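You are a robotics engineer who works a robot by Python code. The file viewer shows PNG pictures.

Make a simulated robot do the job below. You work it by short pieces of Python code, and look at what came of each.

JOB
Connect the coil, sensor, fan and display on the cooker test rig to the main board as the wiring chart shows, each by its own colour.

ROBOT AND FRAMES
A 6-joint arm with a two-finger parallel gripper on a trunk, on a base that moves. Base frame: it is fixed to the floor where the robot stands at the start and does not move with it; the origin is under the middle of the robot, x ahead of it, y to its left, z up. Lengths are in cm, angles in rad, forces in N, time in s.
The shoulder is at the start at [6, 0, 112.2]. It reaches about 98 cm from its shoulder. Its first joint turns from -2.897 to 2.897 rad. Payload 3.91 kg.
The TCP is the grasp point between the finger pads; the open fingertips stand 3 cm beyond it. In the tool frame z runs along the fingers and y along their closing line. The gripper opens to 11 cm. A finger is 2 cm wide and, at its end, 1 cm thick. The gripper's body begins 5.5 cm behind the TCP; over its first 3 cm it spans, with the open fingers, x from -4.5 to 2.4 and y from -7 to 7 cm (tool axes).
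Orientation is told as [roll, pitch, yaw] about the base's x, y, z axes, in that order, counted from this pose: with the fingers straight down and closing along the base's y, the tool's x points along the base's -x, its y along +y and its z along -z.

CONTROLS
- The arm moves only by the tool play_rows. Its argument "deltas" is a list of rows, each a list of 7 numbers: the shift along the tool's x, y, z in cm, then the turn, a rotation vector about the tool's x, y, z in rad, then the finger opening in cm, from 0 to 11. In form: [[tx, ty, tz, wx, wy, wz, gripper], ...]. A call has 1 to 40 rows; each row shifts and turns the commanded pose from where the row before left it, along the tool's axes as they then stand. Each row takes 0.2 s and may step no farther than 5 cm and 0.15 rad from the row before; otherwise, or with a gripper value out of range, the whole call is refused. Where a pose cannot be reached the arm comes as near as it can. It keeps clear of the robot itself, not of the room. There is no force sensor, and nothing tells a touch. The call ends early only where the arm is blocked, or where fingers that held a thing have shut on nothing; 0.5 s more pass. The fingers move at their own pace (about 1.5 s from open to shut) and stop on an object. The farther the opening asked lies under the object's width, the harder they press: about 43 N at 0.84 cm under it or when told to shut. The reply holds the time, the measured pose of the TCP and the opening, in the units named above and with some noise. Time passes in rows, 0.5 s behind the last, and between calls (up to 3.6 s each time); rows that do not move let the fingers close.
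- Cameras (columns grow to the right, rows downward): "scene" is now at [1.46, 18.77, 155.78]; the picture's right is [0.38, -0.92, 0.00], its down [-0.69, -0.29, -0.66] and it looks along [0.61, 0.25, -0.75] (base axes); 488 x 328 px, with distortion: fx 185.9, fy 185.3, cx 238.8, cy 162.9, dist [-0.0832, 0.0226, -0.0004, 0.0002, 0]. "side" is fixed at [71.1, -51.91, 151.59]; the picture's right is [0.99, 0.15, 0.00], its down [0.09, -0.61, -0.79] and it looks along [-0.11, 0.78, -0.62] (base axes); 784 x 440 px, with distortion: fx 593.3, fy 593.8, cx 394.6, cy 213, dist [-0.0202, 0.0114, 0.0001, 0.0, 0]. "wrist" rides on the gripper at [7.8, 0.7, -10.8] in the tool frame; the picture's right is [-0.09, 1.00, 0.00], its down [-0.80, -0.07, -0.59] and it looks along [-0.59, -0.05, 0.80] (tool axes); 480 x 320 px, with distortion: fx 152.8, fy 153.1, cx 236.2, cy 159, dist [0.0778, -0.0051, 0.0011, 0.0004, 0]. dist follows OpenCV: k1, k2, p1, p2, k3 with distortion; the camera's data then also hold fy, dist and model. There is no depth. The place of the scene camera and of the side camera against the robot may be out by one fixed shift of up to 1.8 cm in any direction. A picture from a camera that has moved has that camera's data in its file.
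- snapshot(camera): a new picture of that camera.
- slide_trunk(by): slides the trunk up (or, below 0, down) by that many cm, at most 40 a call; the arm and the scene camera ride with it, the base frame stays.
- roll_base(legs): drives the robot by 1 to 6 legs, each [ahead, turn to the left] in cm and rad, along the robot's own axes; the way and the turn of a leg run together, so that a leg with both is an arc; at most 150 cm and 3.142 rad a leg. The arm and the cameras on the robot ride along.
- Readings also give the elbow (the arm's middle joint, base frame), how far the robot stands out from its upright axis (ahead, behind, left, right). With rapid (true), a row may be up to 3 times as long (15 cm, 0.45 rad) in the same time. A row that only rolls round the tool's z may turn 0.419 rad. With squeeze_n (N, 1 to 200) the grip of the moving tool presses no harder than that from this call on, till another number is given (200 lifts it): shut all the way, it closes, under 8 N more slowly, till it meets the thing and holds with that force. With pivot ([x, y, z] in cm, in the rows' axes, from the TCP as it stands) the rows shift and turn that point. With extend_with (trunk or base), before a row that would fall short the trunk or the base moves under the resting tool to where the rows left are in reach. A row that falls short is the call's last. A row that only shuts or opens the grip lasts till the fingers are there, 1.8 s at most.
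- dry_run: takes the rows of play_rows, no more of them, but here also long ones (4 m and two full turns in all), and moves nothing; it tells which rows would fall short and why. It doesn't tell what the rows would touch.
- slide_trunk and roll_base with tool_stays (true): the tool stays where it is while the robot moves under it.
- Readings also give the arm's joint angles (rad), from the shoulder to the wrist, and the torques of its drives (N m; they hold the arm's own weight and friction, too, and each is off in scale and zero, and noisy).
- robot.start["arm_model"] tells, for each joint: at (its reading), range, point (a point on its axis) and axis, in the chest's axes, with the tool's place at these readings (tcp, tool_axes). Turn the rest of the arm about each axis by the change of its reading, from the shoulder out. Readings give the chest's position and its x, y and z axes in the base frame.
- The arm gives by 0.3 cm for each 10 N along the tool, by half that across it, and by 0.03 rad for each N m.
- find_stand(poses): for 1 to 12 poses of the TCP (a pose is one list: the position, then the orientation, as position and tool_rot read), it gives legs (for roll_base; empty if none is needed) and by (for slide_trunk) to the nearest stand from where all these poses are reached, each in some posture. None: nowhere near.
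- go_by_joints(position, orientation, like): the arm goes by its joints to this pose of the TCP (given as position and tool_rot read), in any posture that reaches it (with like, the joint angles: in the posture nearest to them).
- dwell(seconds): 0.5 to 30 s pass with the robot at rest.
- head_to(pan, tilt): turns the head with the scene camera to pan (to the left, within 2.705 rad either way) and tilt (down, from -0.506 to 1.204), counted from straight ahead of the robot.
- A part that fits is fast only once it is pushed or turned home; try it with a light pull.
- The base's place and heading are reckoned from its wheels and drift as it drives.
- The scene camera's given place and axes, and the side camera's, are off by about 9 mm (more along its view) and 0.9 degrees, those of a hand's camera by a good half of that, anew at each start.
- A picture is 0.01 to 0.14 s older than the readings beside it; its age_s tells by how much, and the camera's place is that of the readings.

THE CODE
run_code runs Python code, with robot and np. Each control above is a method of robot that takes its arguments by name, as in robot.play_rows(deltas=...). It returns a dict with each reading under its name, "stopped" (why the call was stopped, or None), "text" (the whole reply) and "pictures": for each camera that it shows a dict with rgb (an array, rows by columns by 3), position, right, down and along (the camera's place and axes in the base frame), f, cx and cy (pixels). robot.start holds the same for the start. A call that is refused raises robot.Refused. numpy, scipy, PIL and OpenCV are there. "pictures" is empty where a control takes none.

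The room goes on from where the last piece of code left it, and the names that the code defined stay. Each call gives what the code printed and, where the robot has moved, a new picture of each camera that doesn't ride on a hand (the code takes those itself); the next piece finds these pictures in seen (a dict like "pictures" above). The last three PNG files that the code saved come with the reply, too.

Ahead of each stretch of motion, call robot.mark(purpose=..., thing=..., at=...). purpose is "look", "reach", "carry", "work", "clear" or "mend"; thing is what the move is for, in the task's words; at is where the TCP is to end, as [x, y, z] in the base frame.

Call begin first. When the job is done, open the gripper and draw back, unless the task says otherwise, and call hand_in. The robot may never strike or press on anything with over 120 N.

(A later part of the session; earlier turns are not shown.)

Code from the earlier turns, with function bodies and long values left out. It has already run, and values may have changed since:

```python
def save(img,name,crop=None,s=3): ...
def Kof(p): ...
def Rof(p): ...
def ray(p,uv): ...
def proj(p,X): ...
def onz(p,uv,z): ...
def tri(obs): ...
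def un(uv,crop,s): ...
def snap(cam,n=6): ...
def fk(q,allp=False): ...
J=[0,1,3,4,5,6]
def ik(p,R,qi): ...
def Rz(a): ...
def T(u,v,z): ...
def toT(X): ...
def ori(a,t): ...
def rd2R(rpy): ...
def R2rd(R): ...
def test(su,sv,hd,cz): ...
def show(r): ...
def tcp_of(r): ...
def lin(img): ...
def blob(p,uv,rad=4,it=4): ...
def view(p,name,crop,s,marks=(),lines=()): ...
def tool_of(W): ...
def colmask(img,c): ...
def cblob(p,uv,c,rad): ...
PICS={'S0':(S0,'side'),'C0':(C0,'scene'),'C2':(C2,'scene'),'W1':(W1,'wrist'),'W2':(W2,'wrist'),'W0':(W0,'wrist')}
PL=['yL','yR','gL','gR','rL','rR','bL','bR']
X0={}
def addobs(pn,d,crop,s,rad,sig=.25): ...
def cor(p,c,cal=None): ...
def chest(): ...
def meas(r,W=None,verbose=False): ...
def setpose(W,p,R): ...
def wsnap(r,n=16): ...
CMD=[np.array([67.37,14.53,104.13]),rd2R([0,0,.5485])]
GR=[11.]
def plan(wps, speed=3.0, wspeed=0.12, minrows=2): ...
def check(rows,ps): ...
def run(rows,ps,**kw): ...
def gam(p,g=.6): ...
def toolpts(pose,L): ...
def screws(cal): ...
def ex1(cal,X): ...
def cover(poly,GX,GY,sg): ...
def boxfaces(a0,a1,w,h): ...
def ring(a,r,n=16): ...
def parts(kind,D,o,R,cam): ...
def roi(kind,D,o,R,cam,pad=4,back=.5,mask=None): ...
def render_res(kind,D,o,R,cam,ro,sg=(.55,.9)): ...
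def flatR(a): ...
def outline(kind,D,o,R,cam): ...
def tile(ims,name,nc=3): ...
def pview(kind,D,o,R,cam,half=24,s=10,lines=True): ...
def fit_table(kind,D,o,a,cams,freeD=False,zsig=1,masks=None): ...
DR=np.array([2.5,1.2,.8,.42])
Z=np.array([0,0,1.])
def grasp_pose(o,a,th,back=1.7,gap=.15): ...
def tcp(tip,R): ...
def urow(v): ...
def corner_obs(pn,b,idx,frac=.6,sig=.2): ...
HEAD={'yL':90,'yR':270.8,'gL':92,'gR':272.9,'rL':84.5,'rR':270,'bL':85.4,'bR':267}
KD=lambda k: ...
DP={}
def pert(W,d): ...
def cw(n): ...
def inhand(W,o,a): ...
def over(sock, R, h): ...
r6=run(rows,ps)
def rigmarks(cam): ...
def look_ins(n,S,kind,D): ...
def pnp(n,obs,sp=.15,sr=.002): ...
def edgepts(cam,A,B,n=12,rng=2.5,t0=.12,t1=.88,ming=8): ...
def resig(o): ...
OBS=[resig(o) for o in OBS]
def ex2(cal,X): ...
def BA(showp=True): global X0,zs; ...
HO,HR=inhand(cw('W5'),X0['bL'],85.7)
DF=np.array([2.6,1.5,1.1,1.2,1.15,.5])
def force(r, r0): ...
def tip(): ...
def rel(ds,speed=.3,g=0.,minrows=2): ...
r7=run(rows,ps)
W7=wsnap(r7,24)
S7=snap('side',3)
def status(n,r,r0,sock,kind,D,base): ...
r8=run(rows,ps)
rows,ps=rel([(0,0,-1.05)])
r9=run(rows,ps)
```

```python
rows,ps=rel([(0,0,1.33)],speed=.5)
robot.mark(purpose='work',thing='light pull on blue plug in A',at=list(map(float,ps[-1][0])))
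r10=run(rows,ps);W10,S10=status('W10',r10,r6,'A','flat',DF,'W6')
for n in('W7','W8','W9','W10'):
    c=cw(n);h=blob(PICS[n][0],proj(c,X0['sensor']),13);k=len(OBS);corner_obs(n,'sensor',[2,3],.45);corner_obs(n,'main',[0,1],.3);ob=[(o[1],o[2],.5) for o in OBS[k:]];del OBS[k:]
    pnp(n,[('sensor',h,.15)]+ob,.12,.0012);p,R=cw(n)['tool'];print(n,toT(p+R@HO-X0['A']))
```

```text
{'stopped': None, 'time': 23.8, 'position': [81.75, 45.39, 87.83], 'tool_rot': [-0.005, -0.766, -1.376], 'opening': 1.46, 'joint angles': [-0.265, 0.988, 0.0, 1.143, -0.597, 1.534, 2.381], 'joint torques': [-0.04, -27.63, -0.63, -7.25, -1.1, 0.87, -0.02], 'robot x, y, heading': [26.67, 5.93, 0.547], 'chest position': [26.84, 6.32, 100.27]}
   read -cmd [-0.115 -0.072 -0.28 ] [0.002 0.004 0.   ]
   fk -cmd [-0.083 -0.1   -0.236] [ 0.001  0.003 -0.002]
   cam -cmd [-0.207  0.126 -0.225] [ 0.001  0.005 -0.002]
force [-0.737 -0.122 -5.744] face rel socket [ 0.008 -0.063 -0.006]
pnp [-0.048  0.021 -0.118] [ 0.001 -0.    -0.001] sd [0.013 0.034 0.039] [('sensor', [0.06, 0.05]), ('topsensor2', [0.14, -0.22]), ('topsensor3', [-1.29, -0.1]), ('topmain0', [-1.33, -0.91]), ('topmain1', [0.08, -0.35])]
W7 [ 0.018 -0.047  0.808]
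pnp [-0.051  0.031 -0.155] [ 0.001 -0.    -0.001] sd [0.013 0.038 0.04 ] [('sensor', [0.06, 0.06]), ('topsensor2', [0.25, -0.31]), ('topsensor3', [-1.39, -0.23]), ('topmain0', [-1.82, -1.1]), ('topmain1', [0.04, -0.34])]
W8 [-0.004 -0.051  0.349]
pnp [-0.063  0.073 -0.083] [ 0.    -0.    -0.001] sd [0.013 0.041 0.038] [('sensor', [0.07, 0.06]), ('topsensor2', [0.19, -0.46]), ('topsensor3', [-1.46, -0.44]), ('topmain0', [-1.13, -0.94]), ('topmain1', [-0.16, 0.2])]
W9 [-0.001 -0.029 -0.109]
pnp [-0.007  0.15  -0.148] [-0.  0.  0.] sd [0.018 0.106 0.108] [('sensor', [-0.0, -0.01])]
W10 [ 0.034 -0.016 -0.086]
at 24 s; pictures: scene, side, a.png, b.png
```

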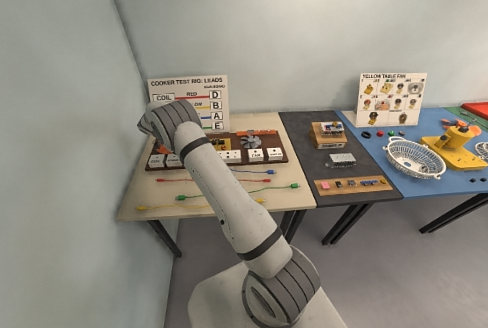

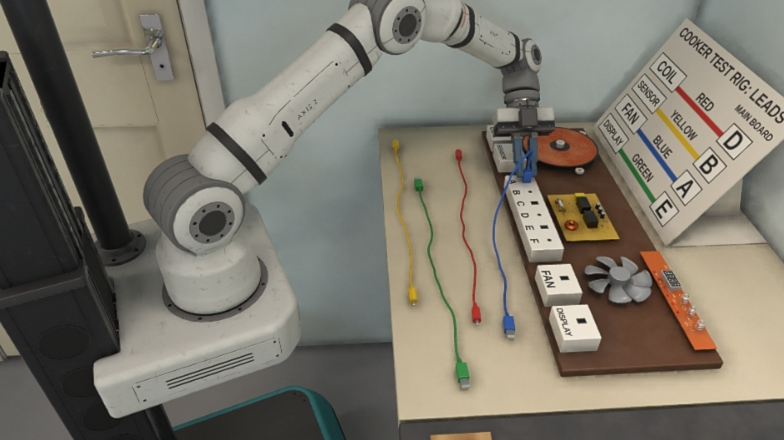

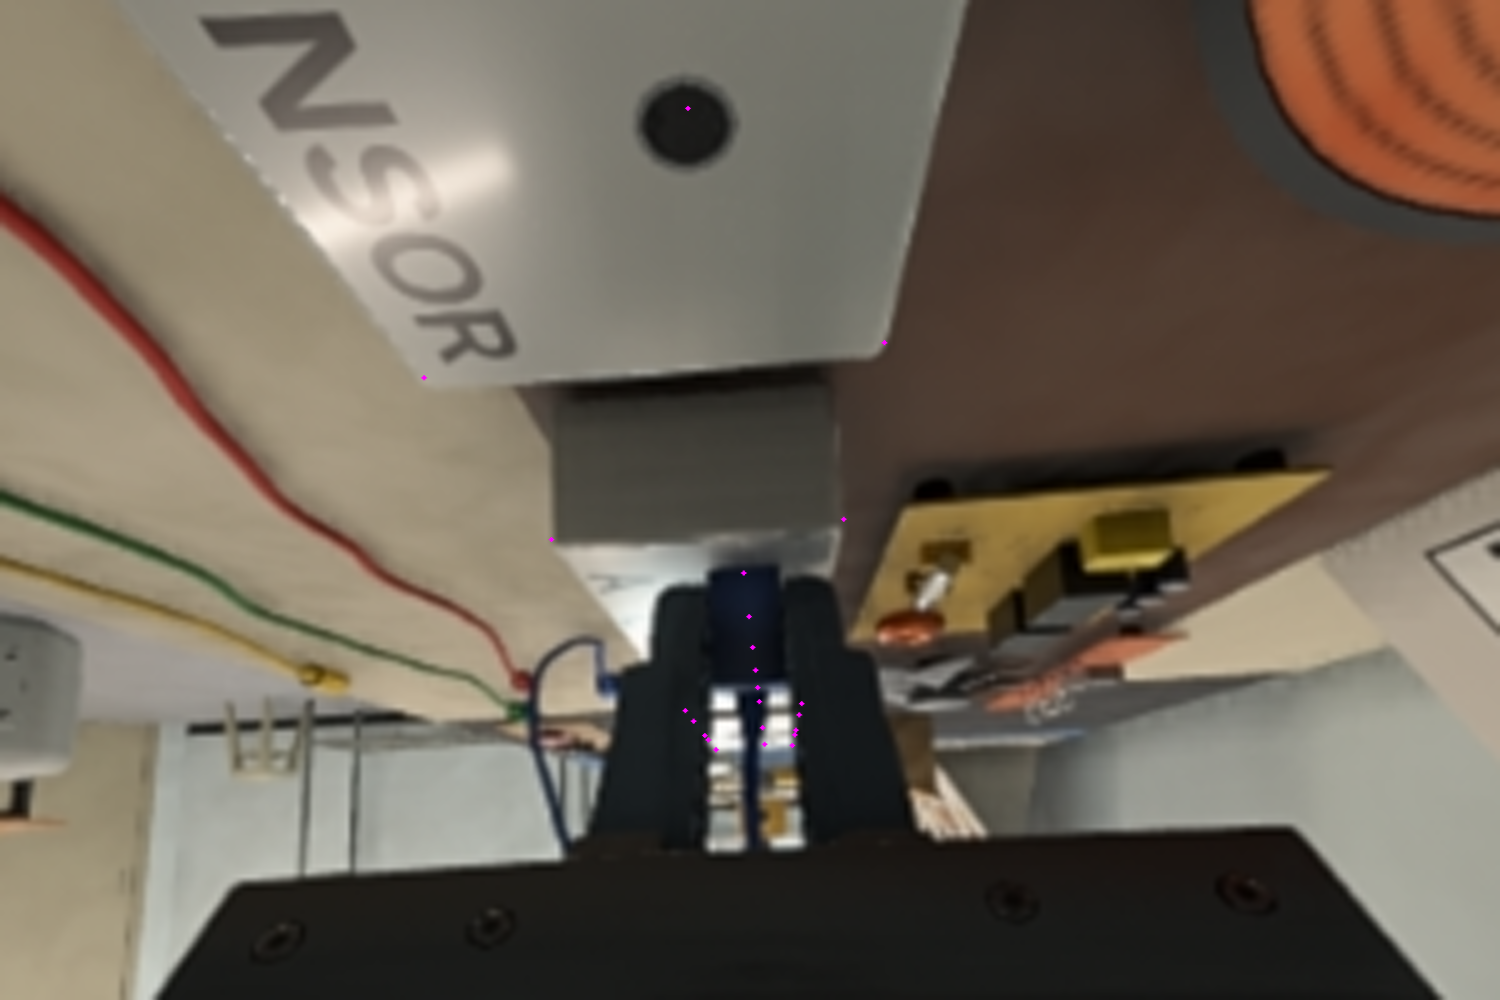

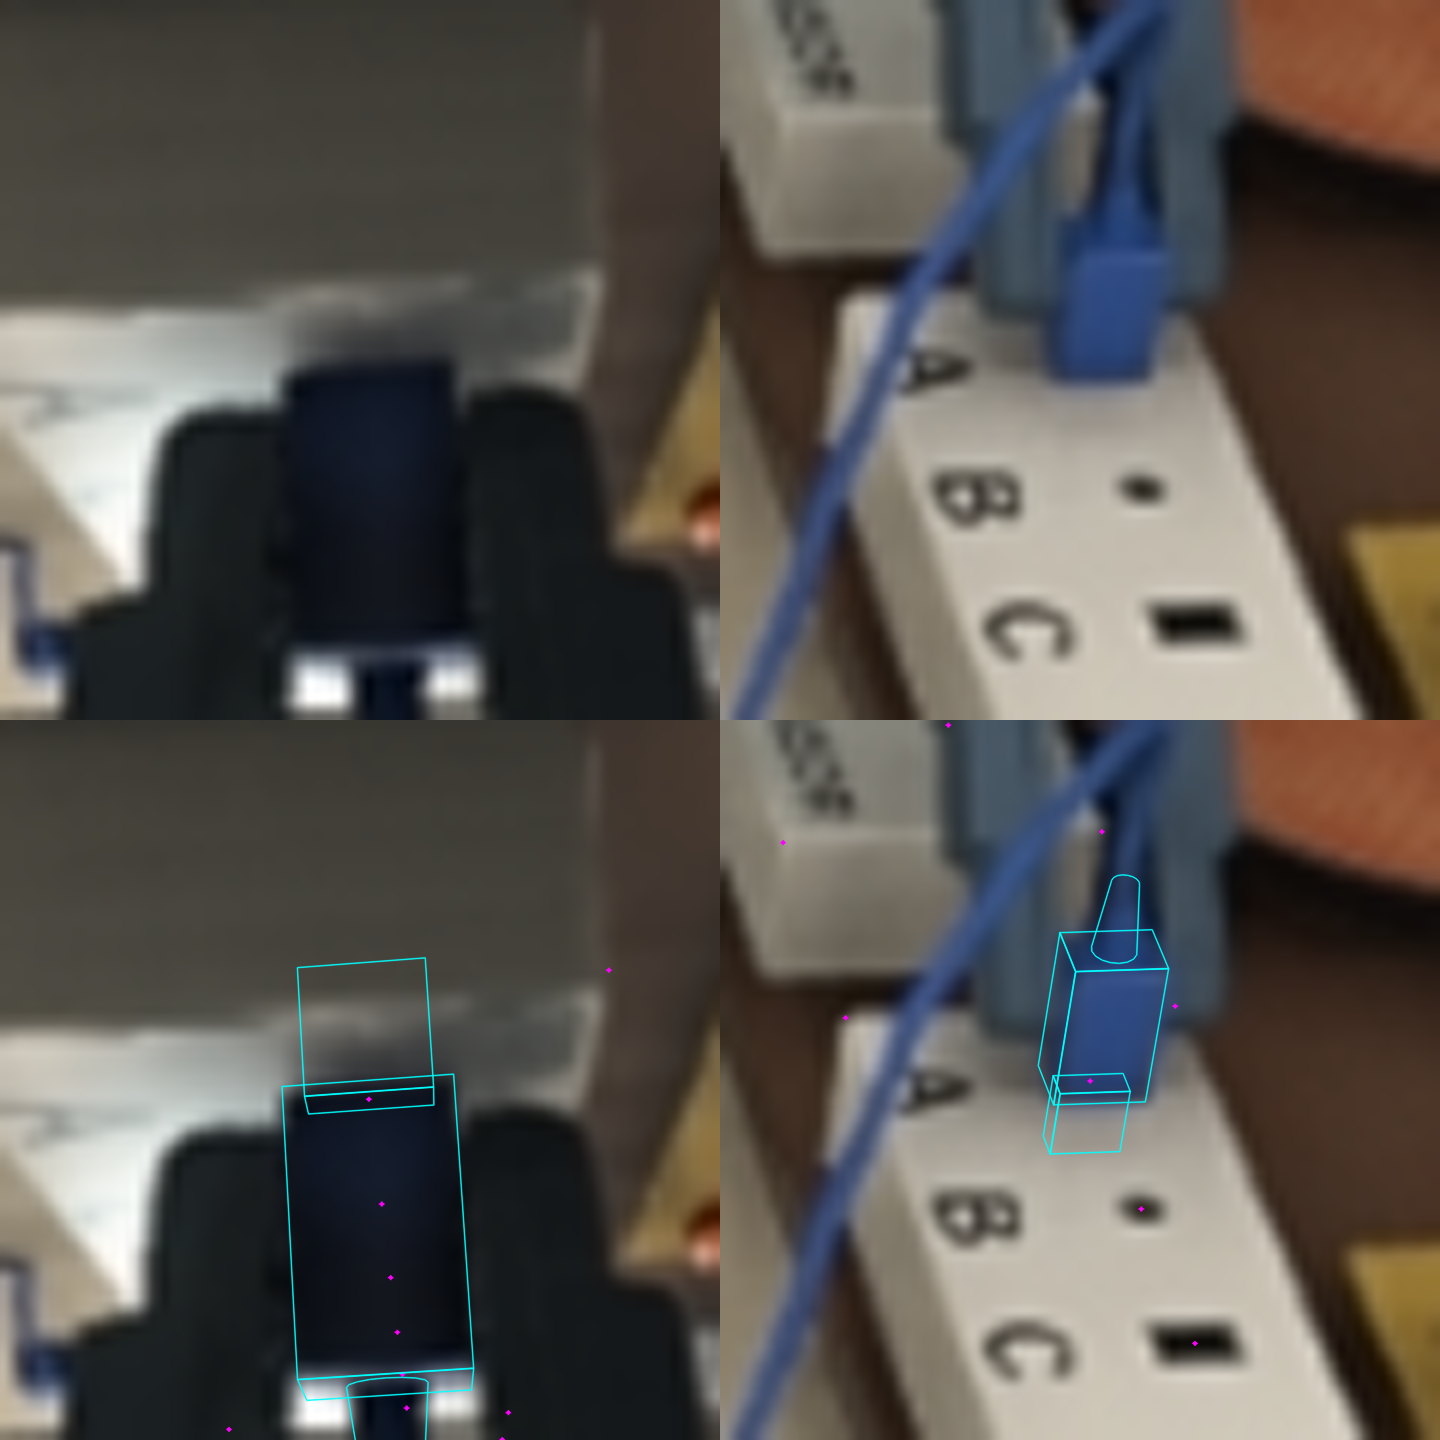

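```python
ZT=80.08
def release(thing,op=2.6,back=5.,dz=-.12):
    R=CMD[1];t0=tip()+dz*Z;sv=list(CMD),GR[0]
    rows=[[*map(float,R.T@(dz*Z)),0,0,0,0.],[0,0,0,0,0,0,op]];ps=[(t0-3*R[:,2],R)]*2
    CMD[:]=ps[-1];GR[0]=op
    a,b=plan([(t0-back*R[:,2],R,op)],speed=1.8);CMD[:]=sv[0];GR[0]=sv[1]
    robot.mark(purpose='clear',thing=thing,at=list(map(float,b[-1][0])))
    return run(rows+a,ps+b)
r11=release('blue plug in A')
W11=wsnap(r11);S11=snap('side',3);C11=snap('scene',3);PICS['W11']=(W11,'wrist')
o,a,_,e=fit_table('round',DR,X0['rR'].copy(),266.8,[cor(S11,'side')],False,.001);print(toT(o),a,e)
g,Rg=grasp_pose(X0['rR'].copy(),266.8,50,1.6)
rows,ps=plan([(T(81,30,95),ori(120,-18),2.8),(T(75,12,94),ori(215,5),2.8),(g+T(0,1.5,6),ori(262,42),2.8),(g+2.5*Z,Rg,2.8)],speed=3.2,wspeed=.13);check(rows,ps)
view(W11,'a.png',(0,0,480,220),3,marks=rigmarks(cw('W11')));view(S11,'b.png',(430,100,630,350),5)
```

```text
{'stopped': None, 'time': 25.6, 'position': [81.07, 48.88, 91.62], 'tool_rot': [0.006, -0.766, -1.383], 'opening': 2.58, 'joint angles': [-0.305, 1.0, 0.0, 1.007, -0.579, 1.651, 2.346], 'joint torques': [-0.63, -22.96, -0.47, -6.47, -0.49, 0.44, -0.01], 'robot x, y, heading': [26.67, 5.93, 0.547], 'chest position': [26.8, 6.3, 100.3]}
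   read -cmd [-0.119  0.011  0.034] [ 0.002 -0.004  0.001]
   fk -cmd [-0.066 -0.07   0.068] [ 0.004 -0.003 -0.002]
   cam -cmd [-0.188  0.002 -0.069] [ 0.001 -0.001 -0.003]
[74.251 -4.712 80.652] 265.28820975654077 5.268854637026497
rows 34 max dq [0.04 0.11 0.   0.14 0.12 0.12 0.19] min [-0.32  0.25  0.    1.01 -0.99  0.88 -0.69] max [ 0.16  1.    0.    2.14 -0.04  1.65  2.35]
every row is in reach
at 26 s; pictures: scene, side, a.png, b.png
```

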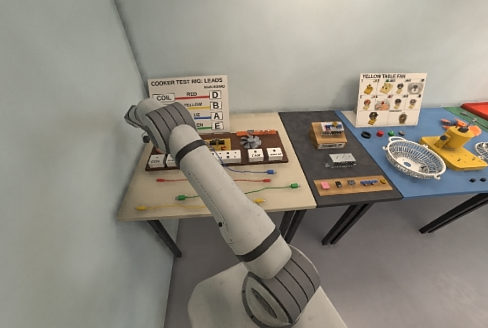

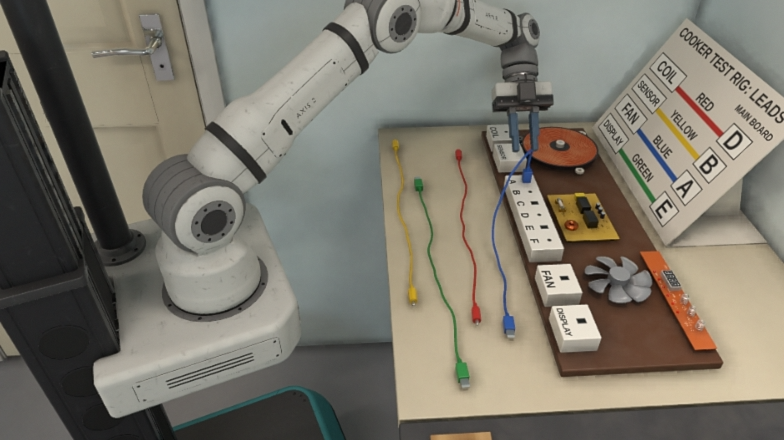

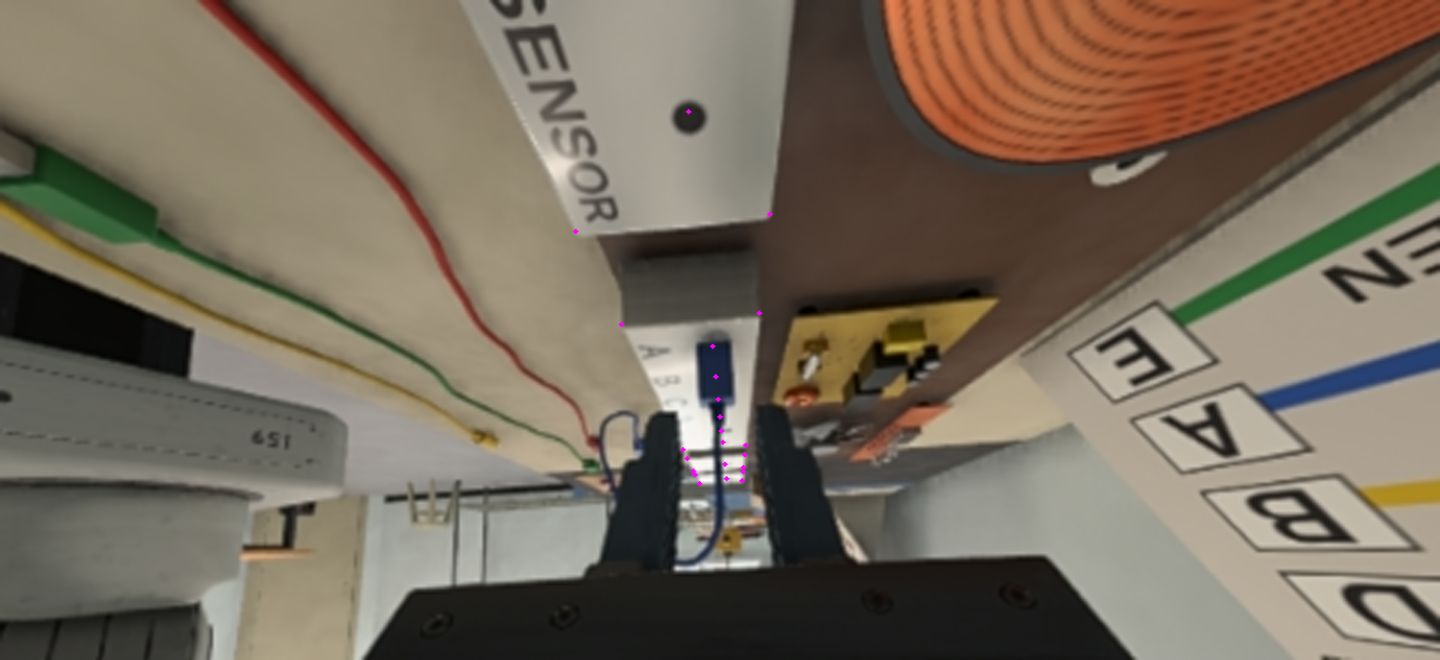

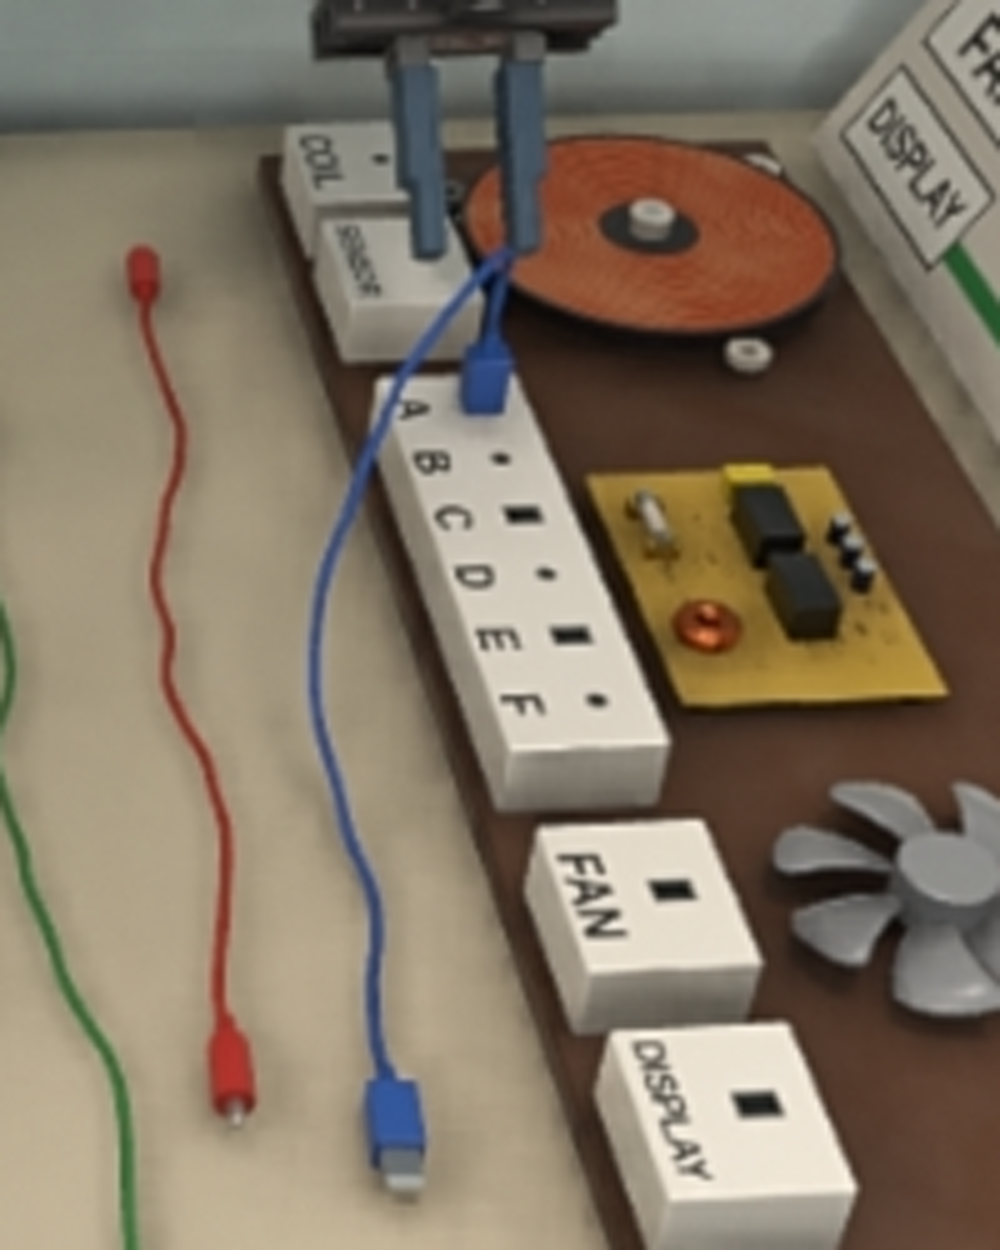

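```python
robot.mark(purpose='reach',thing='red lead, right plug',at=tcp(g,Rg))
r12=run(rows,ps)
W12=wsnap(r12);S12=snap('side',3);PICS['W12']=(W12,'wrist')
view(W12,'a.png',(0,0,400,210),4,marks=rigmarks(cw('W12')),lines=outline('round',DR,X0['rR'],flatR(266.8),cw('W12')))
```

```text
{'stopped': None, 'time': 32.8, 'position': [73.25, 13.47, 85.58], 'tool_rot': [0.002, 0.87, 1.717], 'opening': 2.89, 'joint angles': [0.087, 0.595, 0.0, 2.14, -0.991, 1.049, -0.45], 'joint torques': [0.28, -15.89, -0.62, -3.46, -0.25, 0.56, -0.01], 'robot x, y, heading': [26.67, 5.93, 0.547], 'chest position': [26.81, 6.29, 100.3]}
   read -cmd [-0.007  0.058  0.194] [0.003 0.001 0.001]
   fk -cmd [-0.071 -0.104  0.138] [0.004 0.001 0.001]
   cam -cmd [ 0.099  0.1   -0.034] [0.005 0.001 0.003]
at 33 s; pictures: scene, side, a.png
```

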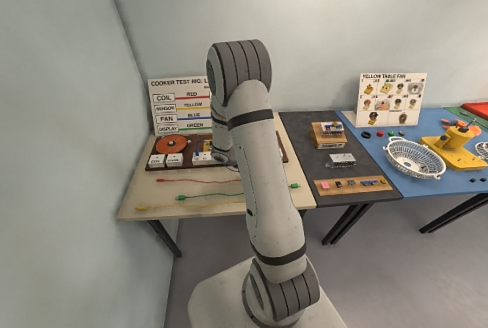

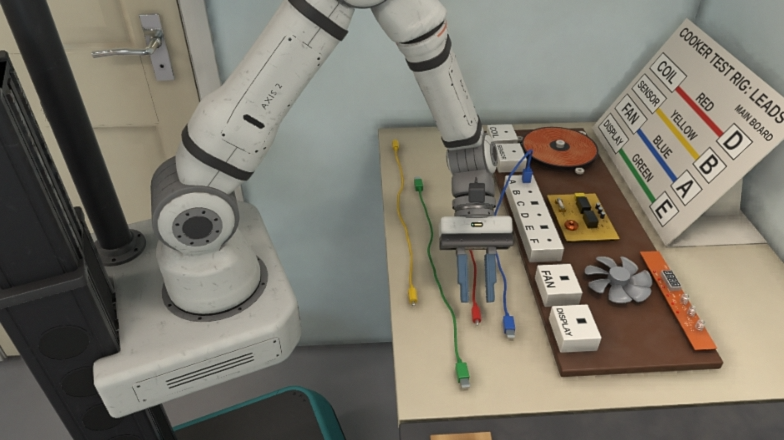

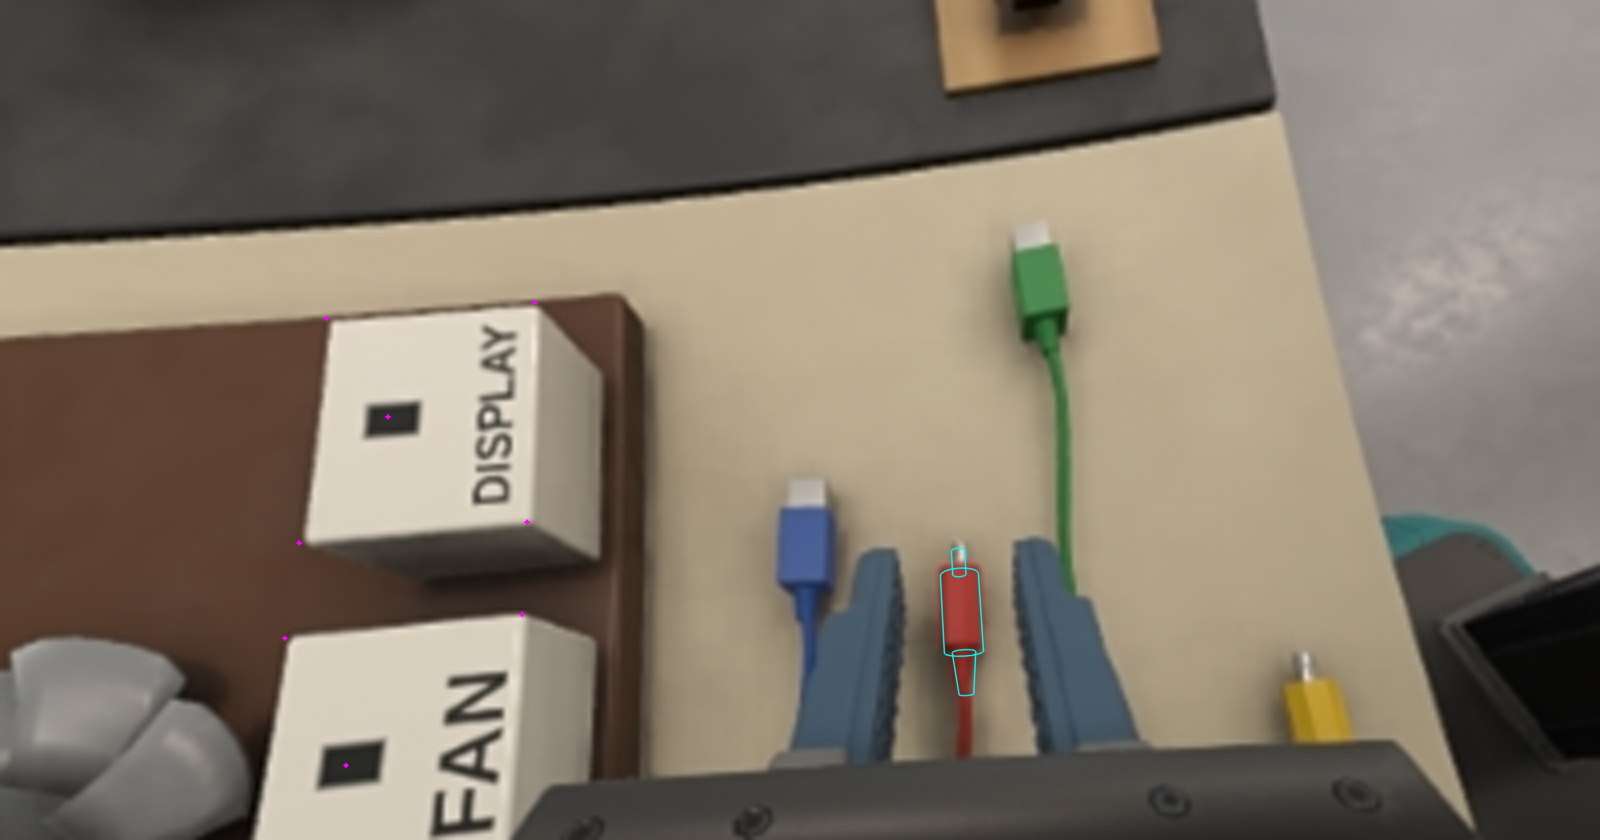

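```python
def addview(n,holes,corners,plugs=()):
    W=PICS[n][0];c=cw(n);ob=[(k,blob(W,proj(c,X0[k]),r),.15) for k,r in holes.items()]
    if ob: pnp(n,ob,.1,.0012)
    OBS.extend((n,*o) for o in ob);k=len(OBS)
    for b,i in corners.items(): corner_obs(n,b,i,.4)
    OBS[k:]=[resig(o) for o in OBS[k:]]
    for k in plugs:
        o,a,D,e=fit_table(*KD(k),X0[k].copy(),HEAD[k],[cw(n)],False,.001);print(k,toT(o),a,e);OBS.append((n,k,proj(cw(n),o),.25));HEAD[k]=a
addview('W11',{'sensor':9},{'sensor':[2,3],'main':[0,1]})
addview('W12',{'disp':12,'fan':14},{'disp':[0,1,2,3],'fan':[2,3]},['gR','rR'])
BA()
print(fit_table('round',DR,X0['rR'].copy(),HEAD['rR'],[cw('W12')],True,.001))
```

```text
pnp [-0.017  0.069 -0.064] [0. 0. 0.] sd [0.018 0.073 0.079] [('sensor', [-0.0, -0.01])]
pnp [-0.02   0.014  0.134] [-0. -0.  0.] sd [0.037 0.019 0.038] [('disp', [-0.03, -0.06]), ('fan', [0.03, 0.05])]
gR [ 70.446 -15.75   80.668] 271.54531139604677 4.317834528544281
rR [74.269 -4.902 80.652] 265.483791830679 4.193402481733873
side [-1.85   0.849 -0.61  -0.004  0.009  0.012] [0.134 0.114 0.167 0.001 0.001 0.002]
scene [-0.111 -0.275  1.145 -0.013  0.001  0.017] [0.476 0.54  0.212 0.006 0.006 0.002]
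wrist [-0.474 -0.228 -0.566 -0.001  0.008 -0.006] [0.018 0.03  0.029 0.001 0.001 0.001]
coil [89.25  44.878 84.594] [0.032 0.038 0.033]
sensor [89.162 36.898 84.593] [0.028 0.032 0.033]
A [89.044 26.206 84.592] [0.026 0.034 0.033]
B [89.006 22.708 84.593] [0.026 0.03  0.033]
C [88.968 19.209 84.593] [0.026 0.03  0.033]
D [88.929 15.711 84.593] [0.028 0.031 0.033]
E [88.89  12.212 84.594] [0.029 0.033 0.033]
F [88.852  8.713 84.594] [0.031 0.038 0.033]
fan [88.751 -0.475 84.593] [0.039 0.035 0.033]
disp [88.652 -9.425 84.593] [0.048 0.043 0.033]
yL [65.29  48.604 80.702] [0.056 0.057 0.049]
yR [64.719 -0.032 80.721] [0.043 0.049 0.051]
gL [68.744 33.107 80.716] [0.038 0.052 0.049]
gR [ 70.47  -15.616  80.734] [0.049 0.05  0.045]
rL [78.765 43.65  80.716] [0.047 0.059 0.052]
rR [74.269 -4.778 80.727] [0.043 0.045 0.049]
bL [82.191 44.348 80.708] [0.039 0.048 0.05 ]
bR [78.814 -4.301 80.725] [0.049 0.049 0.05 ]
box [[-3.5, 3.29, -0.14], [1.99, 3.23, -0.14], [1.92, -3.27, -0.14], [-3.57, -3.21, -0.14]] cam in tool [  8.329   0.324 -11.069]
S0  rms 0.14 []
C2  rms 0.23 [('yL', [-1.0, -0.5])]
W1 [ 0.003  0.04   0.012  0.001 -0.     0.001] rms 0.14 []
W2 [-0.023  0.032  0.022  0.     0.    -0.   ] rms 0.1 []
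W3 [ 0.005 -0.017  0.032  0.     0.    -0.   ] rms 0.11 []
W4 [-0.005 -0.092  0.01  -0.    -0.     0.001] rms 0.14 []
W5 [ 0.044 -0.062  0.01   0.     0.    -0.   ] rms 0.1 []
W6 [-0.036  0.081 -0.054 -0.     0.    -0.   ] rms 0.38 [('topsensor2', [-0.6, -0.4]), ('topmain0', [-0.8, -0.2])]
W11 [-0.023  0.037 -0.063  0.     0.    -0.   ] rms 0.29 []
W12 [-0.011  0.006  0.046 -0.    -0.001 -0.001] rms 0.22 []
(array([73.742, 10.025, 80.727]), np.float64(265.1040548912064), array([2.385, 1.192, 0.831, 0.231]), np.float64(3.9144128228454727))
at 33 s; pictures: none, as the robot has not moved
```

```python
ZT=80.14;DR=np.array([2.42,1.2,.85,.42])
def grab(n,o,a,th,back,thing,op):
    g,Rg=grasp_pose(o.copy(),a,th,back,.12);p,R=cw(n)['tool'];off=p+3*R[:,2]-tip();print('off',toT(off))
    rows,ps=plan([(g-off,Rg,op)],speed=1.);rows.append([0,0,0,0,0,0,0.]);ps.append(ps[-1])
    robot.mark(purpose='reach',thing=thing,at=tcp(g,Rg));return run(rows,ps)
r13=grab('W12',X0['rR'],265.7,50,1.55,'red lead, right plug',2.8)
W13=wsnap(r13);S13=snap('side',3);PICS['W13']=(W13,'wrist')
addview('W13',{'disp':14,'fan':16},{})
HO,HR=inhand(cw('W13'),X0['rR'],265.7);print(HO)
look_ins('W13',S13,'round',DR)
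```

```text
off [-0.002  0.031  0.137]
{'stopped': None, 'time': 34.6, 'position': [73.35, 13.29, 82.82], 'tool_rot': [0.0, 0.871, 1.693], 'opening': 1.24, 'joint angles': [0.089, 0.665, 0.0, 2.121, -1.002, 1.031, -0.394], 'joint torques': [-0.48, -16.57, -0.55, -3.31, -0.32, 0.68, 0.03], 'robot x, y, heading': [26.67, 5.93, 0.547], 'chest position': [26.81, 6.3, 100.3]}
   read -cmd [0.014 0.033 0.041] [ 0.002 -0.    -0.003]
   fk -cmd [-0.018  0.073  0.07 ] [ 0.     0.001 -0.002]
   cam -cmd [0.144 0.268 0.048] [ 0.     0.001 -0.002]
pnp [-0.02   0.061  0.141] [-0. -0.  0.] sd [0.031 0.017 0.029] [('disp', [-0.01, -0.05]), ('fan', [0.02, 0.05])]
[0.462 0.    4.044]
at 35 s; pictures: scene, side, a.png, b.png
```

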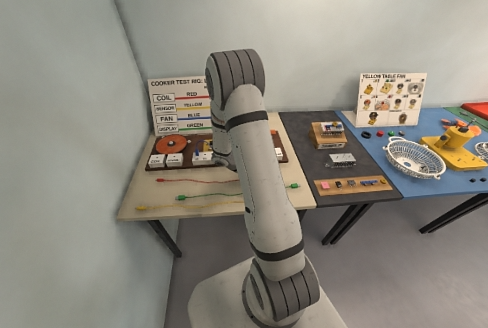

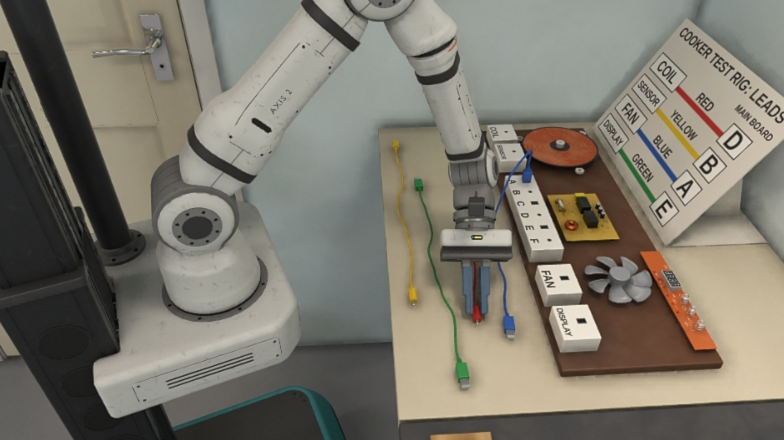

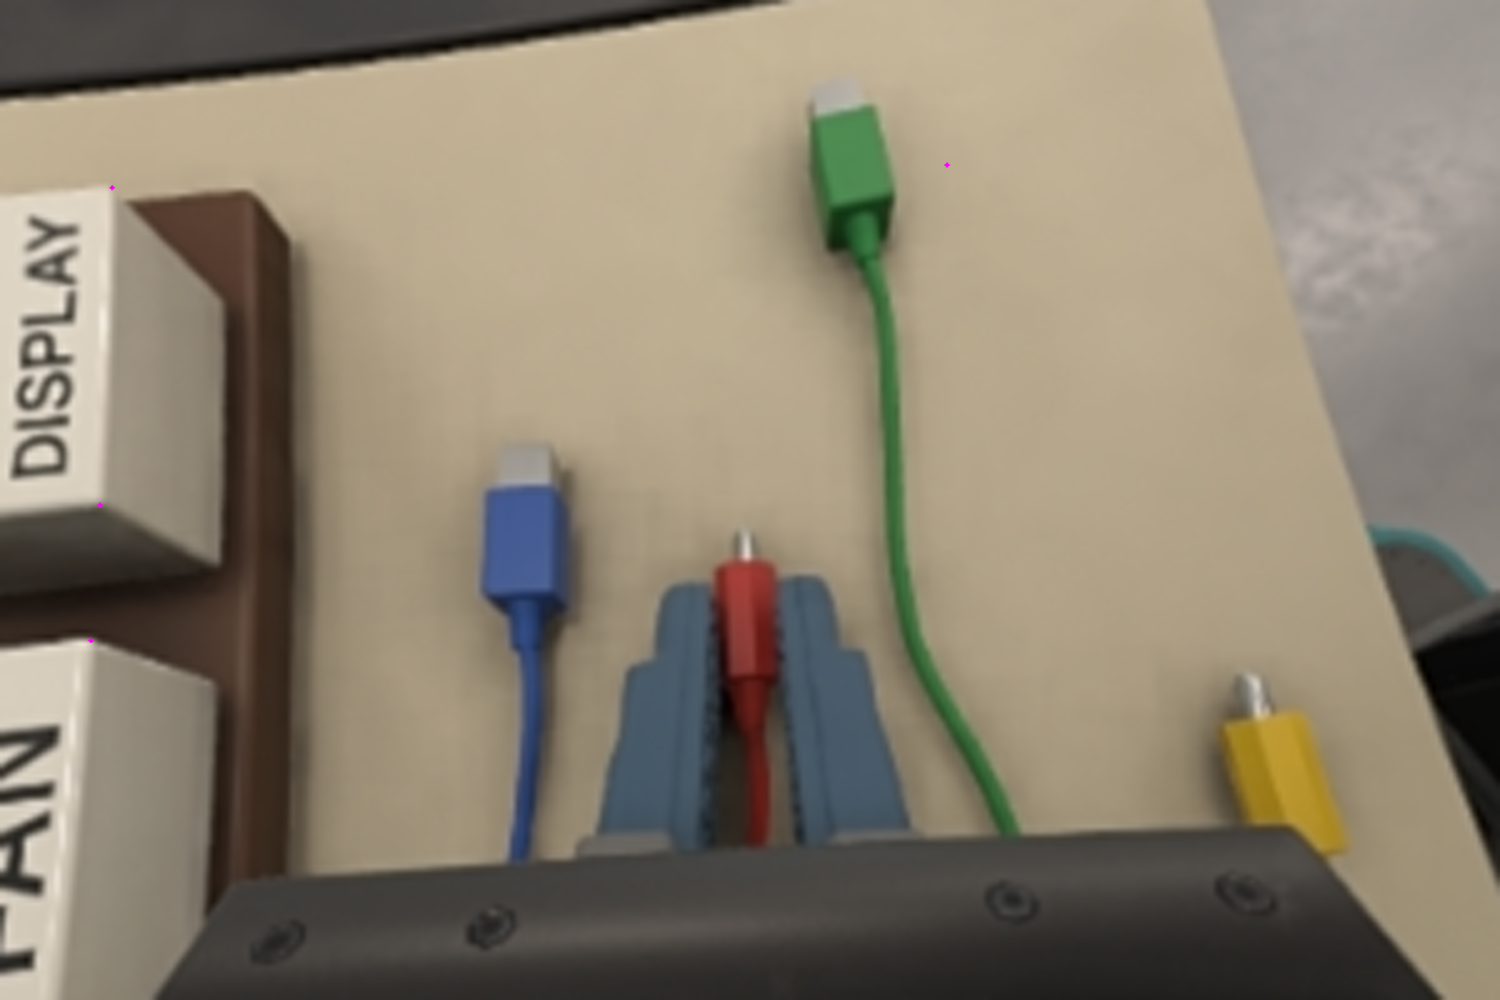

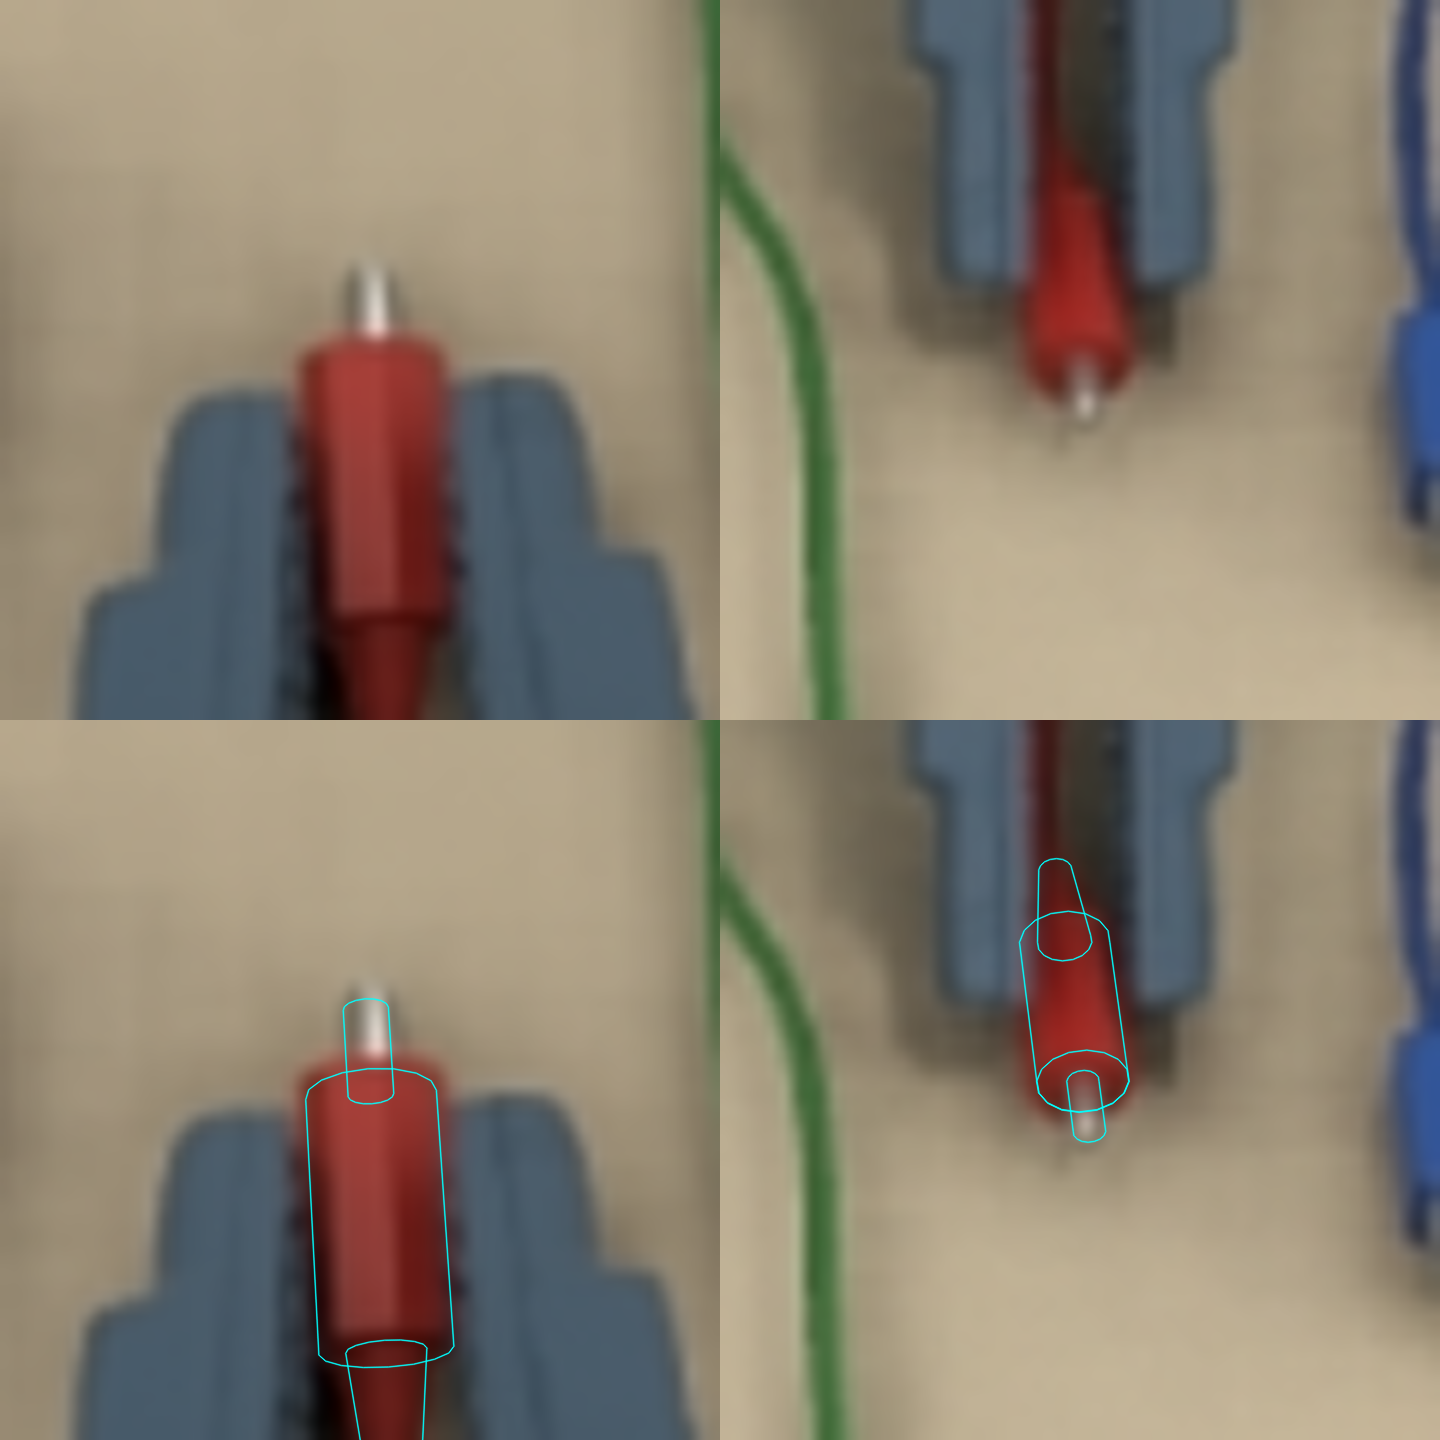

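```python
def rigmarks(cam):
    P=np.array([X0[k] for k in X0 if k not in PL]);d=P-cam['position'];P=P[d@cam['along']>.45*np.linalg.norm(d,axis=1)];return np.atleast_2d(proj(cam,P))
DR=np.array([2.42,1.22,.85,.48]);HO=HO+.12*HR[:,0]+[0,.03,0]
Ri=ori(315,-40);tg=over('D',Ri,.85+.7)
rows,ps=plan([(T(75,-1.5,86),ori(268,38),0),(T(83,9,91.5),ori(295,-8),0),(tg+T(-.7,-.7,2.5),ori(313,-35),0),(tg,Ri,0)],speed=2.5,wspeed=.11);check(rows,ps)
robot.mark(purpose='carry',thing='red lead, plug for main board D',at=tcp(tg,Ri))
r14=run(rows,ps)
W14=wsnap(r14,24);S14=snap('side',3);PICS['W14']=(W14,'wrist');look_ins('W14',S14,'round',DR)
```

```text
rows 21 max dq [0.02 0.08 0.   0.1  0.13 0.1  0.18] min [ 0.09  0.33  0.    1.25 -1.    0.8  -2.48] max [ 0.32  0.9   0.    2.14  0.49  1.53 -0.39]
every row is in reach
{'stopped': None, 'time': 39.2, 'position': [85.67, 31.84, 89.61], 'tool_rot': [-0.003, -0.697, 2.557], 'opening': 1.24, 'joint angles': [0.319, 0.89, 0.0, 1.258, 0.489, 1.518, -2.485], 'joint torques': [-0.82, -22.76, -0.65, -5.63, 0.31, 0.4, 0.07], 'robot x, y, heading': [26.67, 5.93, 0.547], 'chest position': [26.82, 6.3, 100.31]}
   read -cmd [-0.25   0.041 -0.048] [ 0.001 -0.002 -0.001]
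   fk -cmd [-0.156  0.024  0.081] [ 0.001 -0.004 -0.002]
   cam -cmd [-0.093  0.111  0.03 ] [ 0.002 -0.002 -0.003]
at 39 s; pictures: scene, side, a.png, b.png
```

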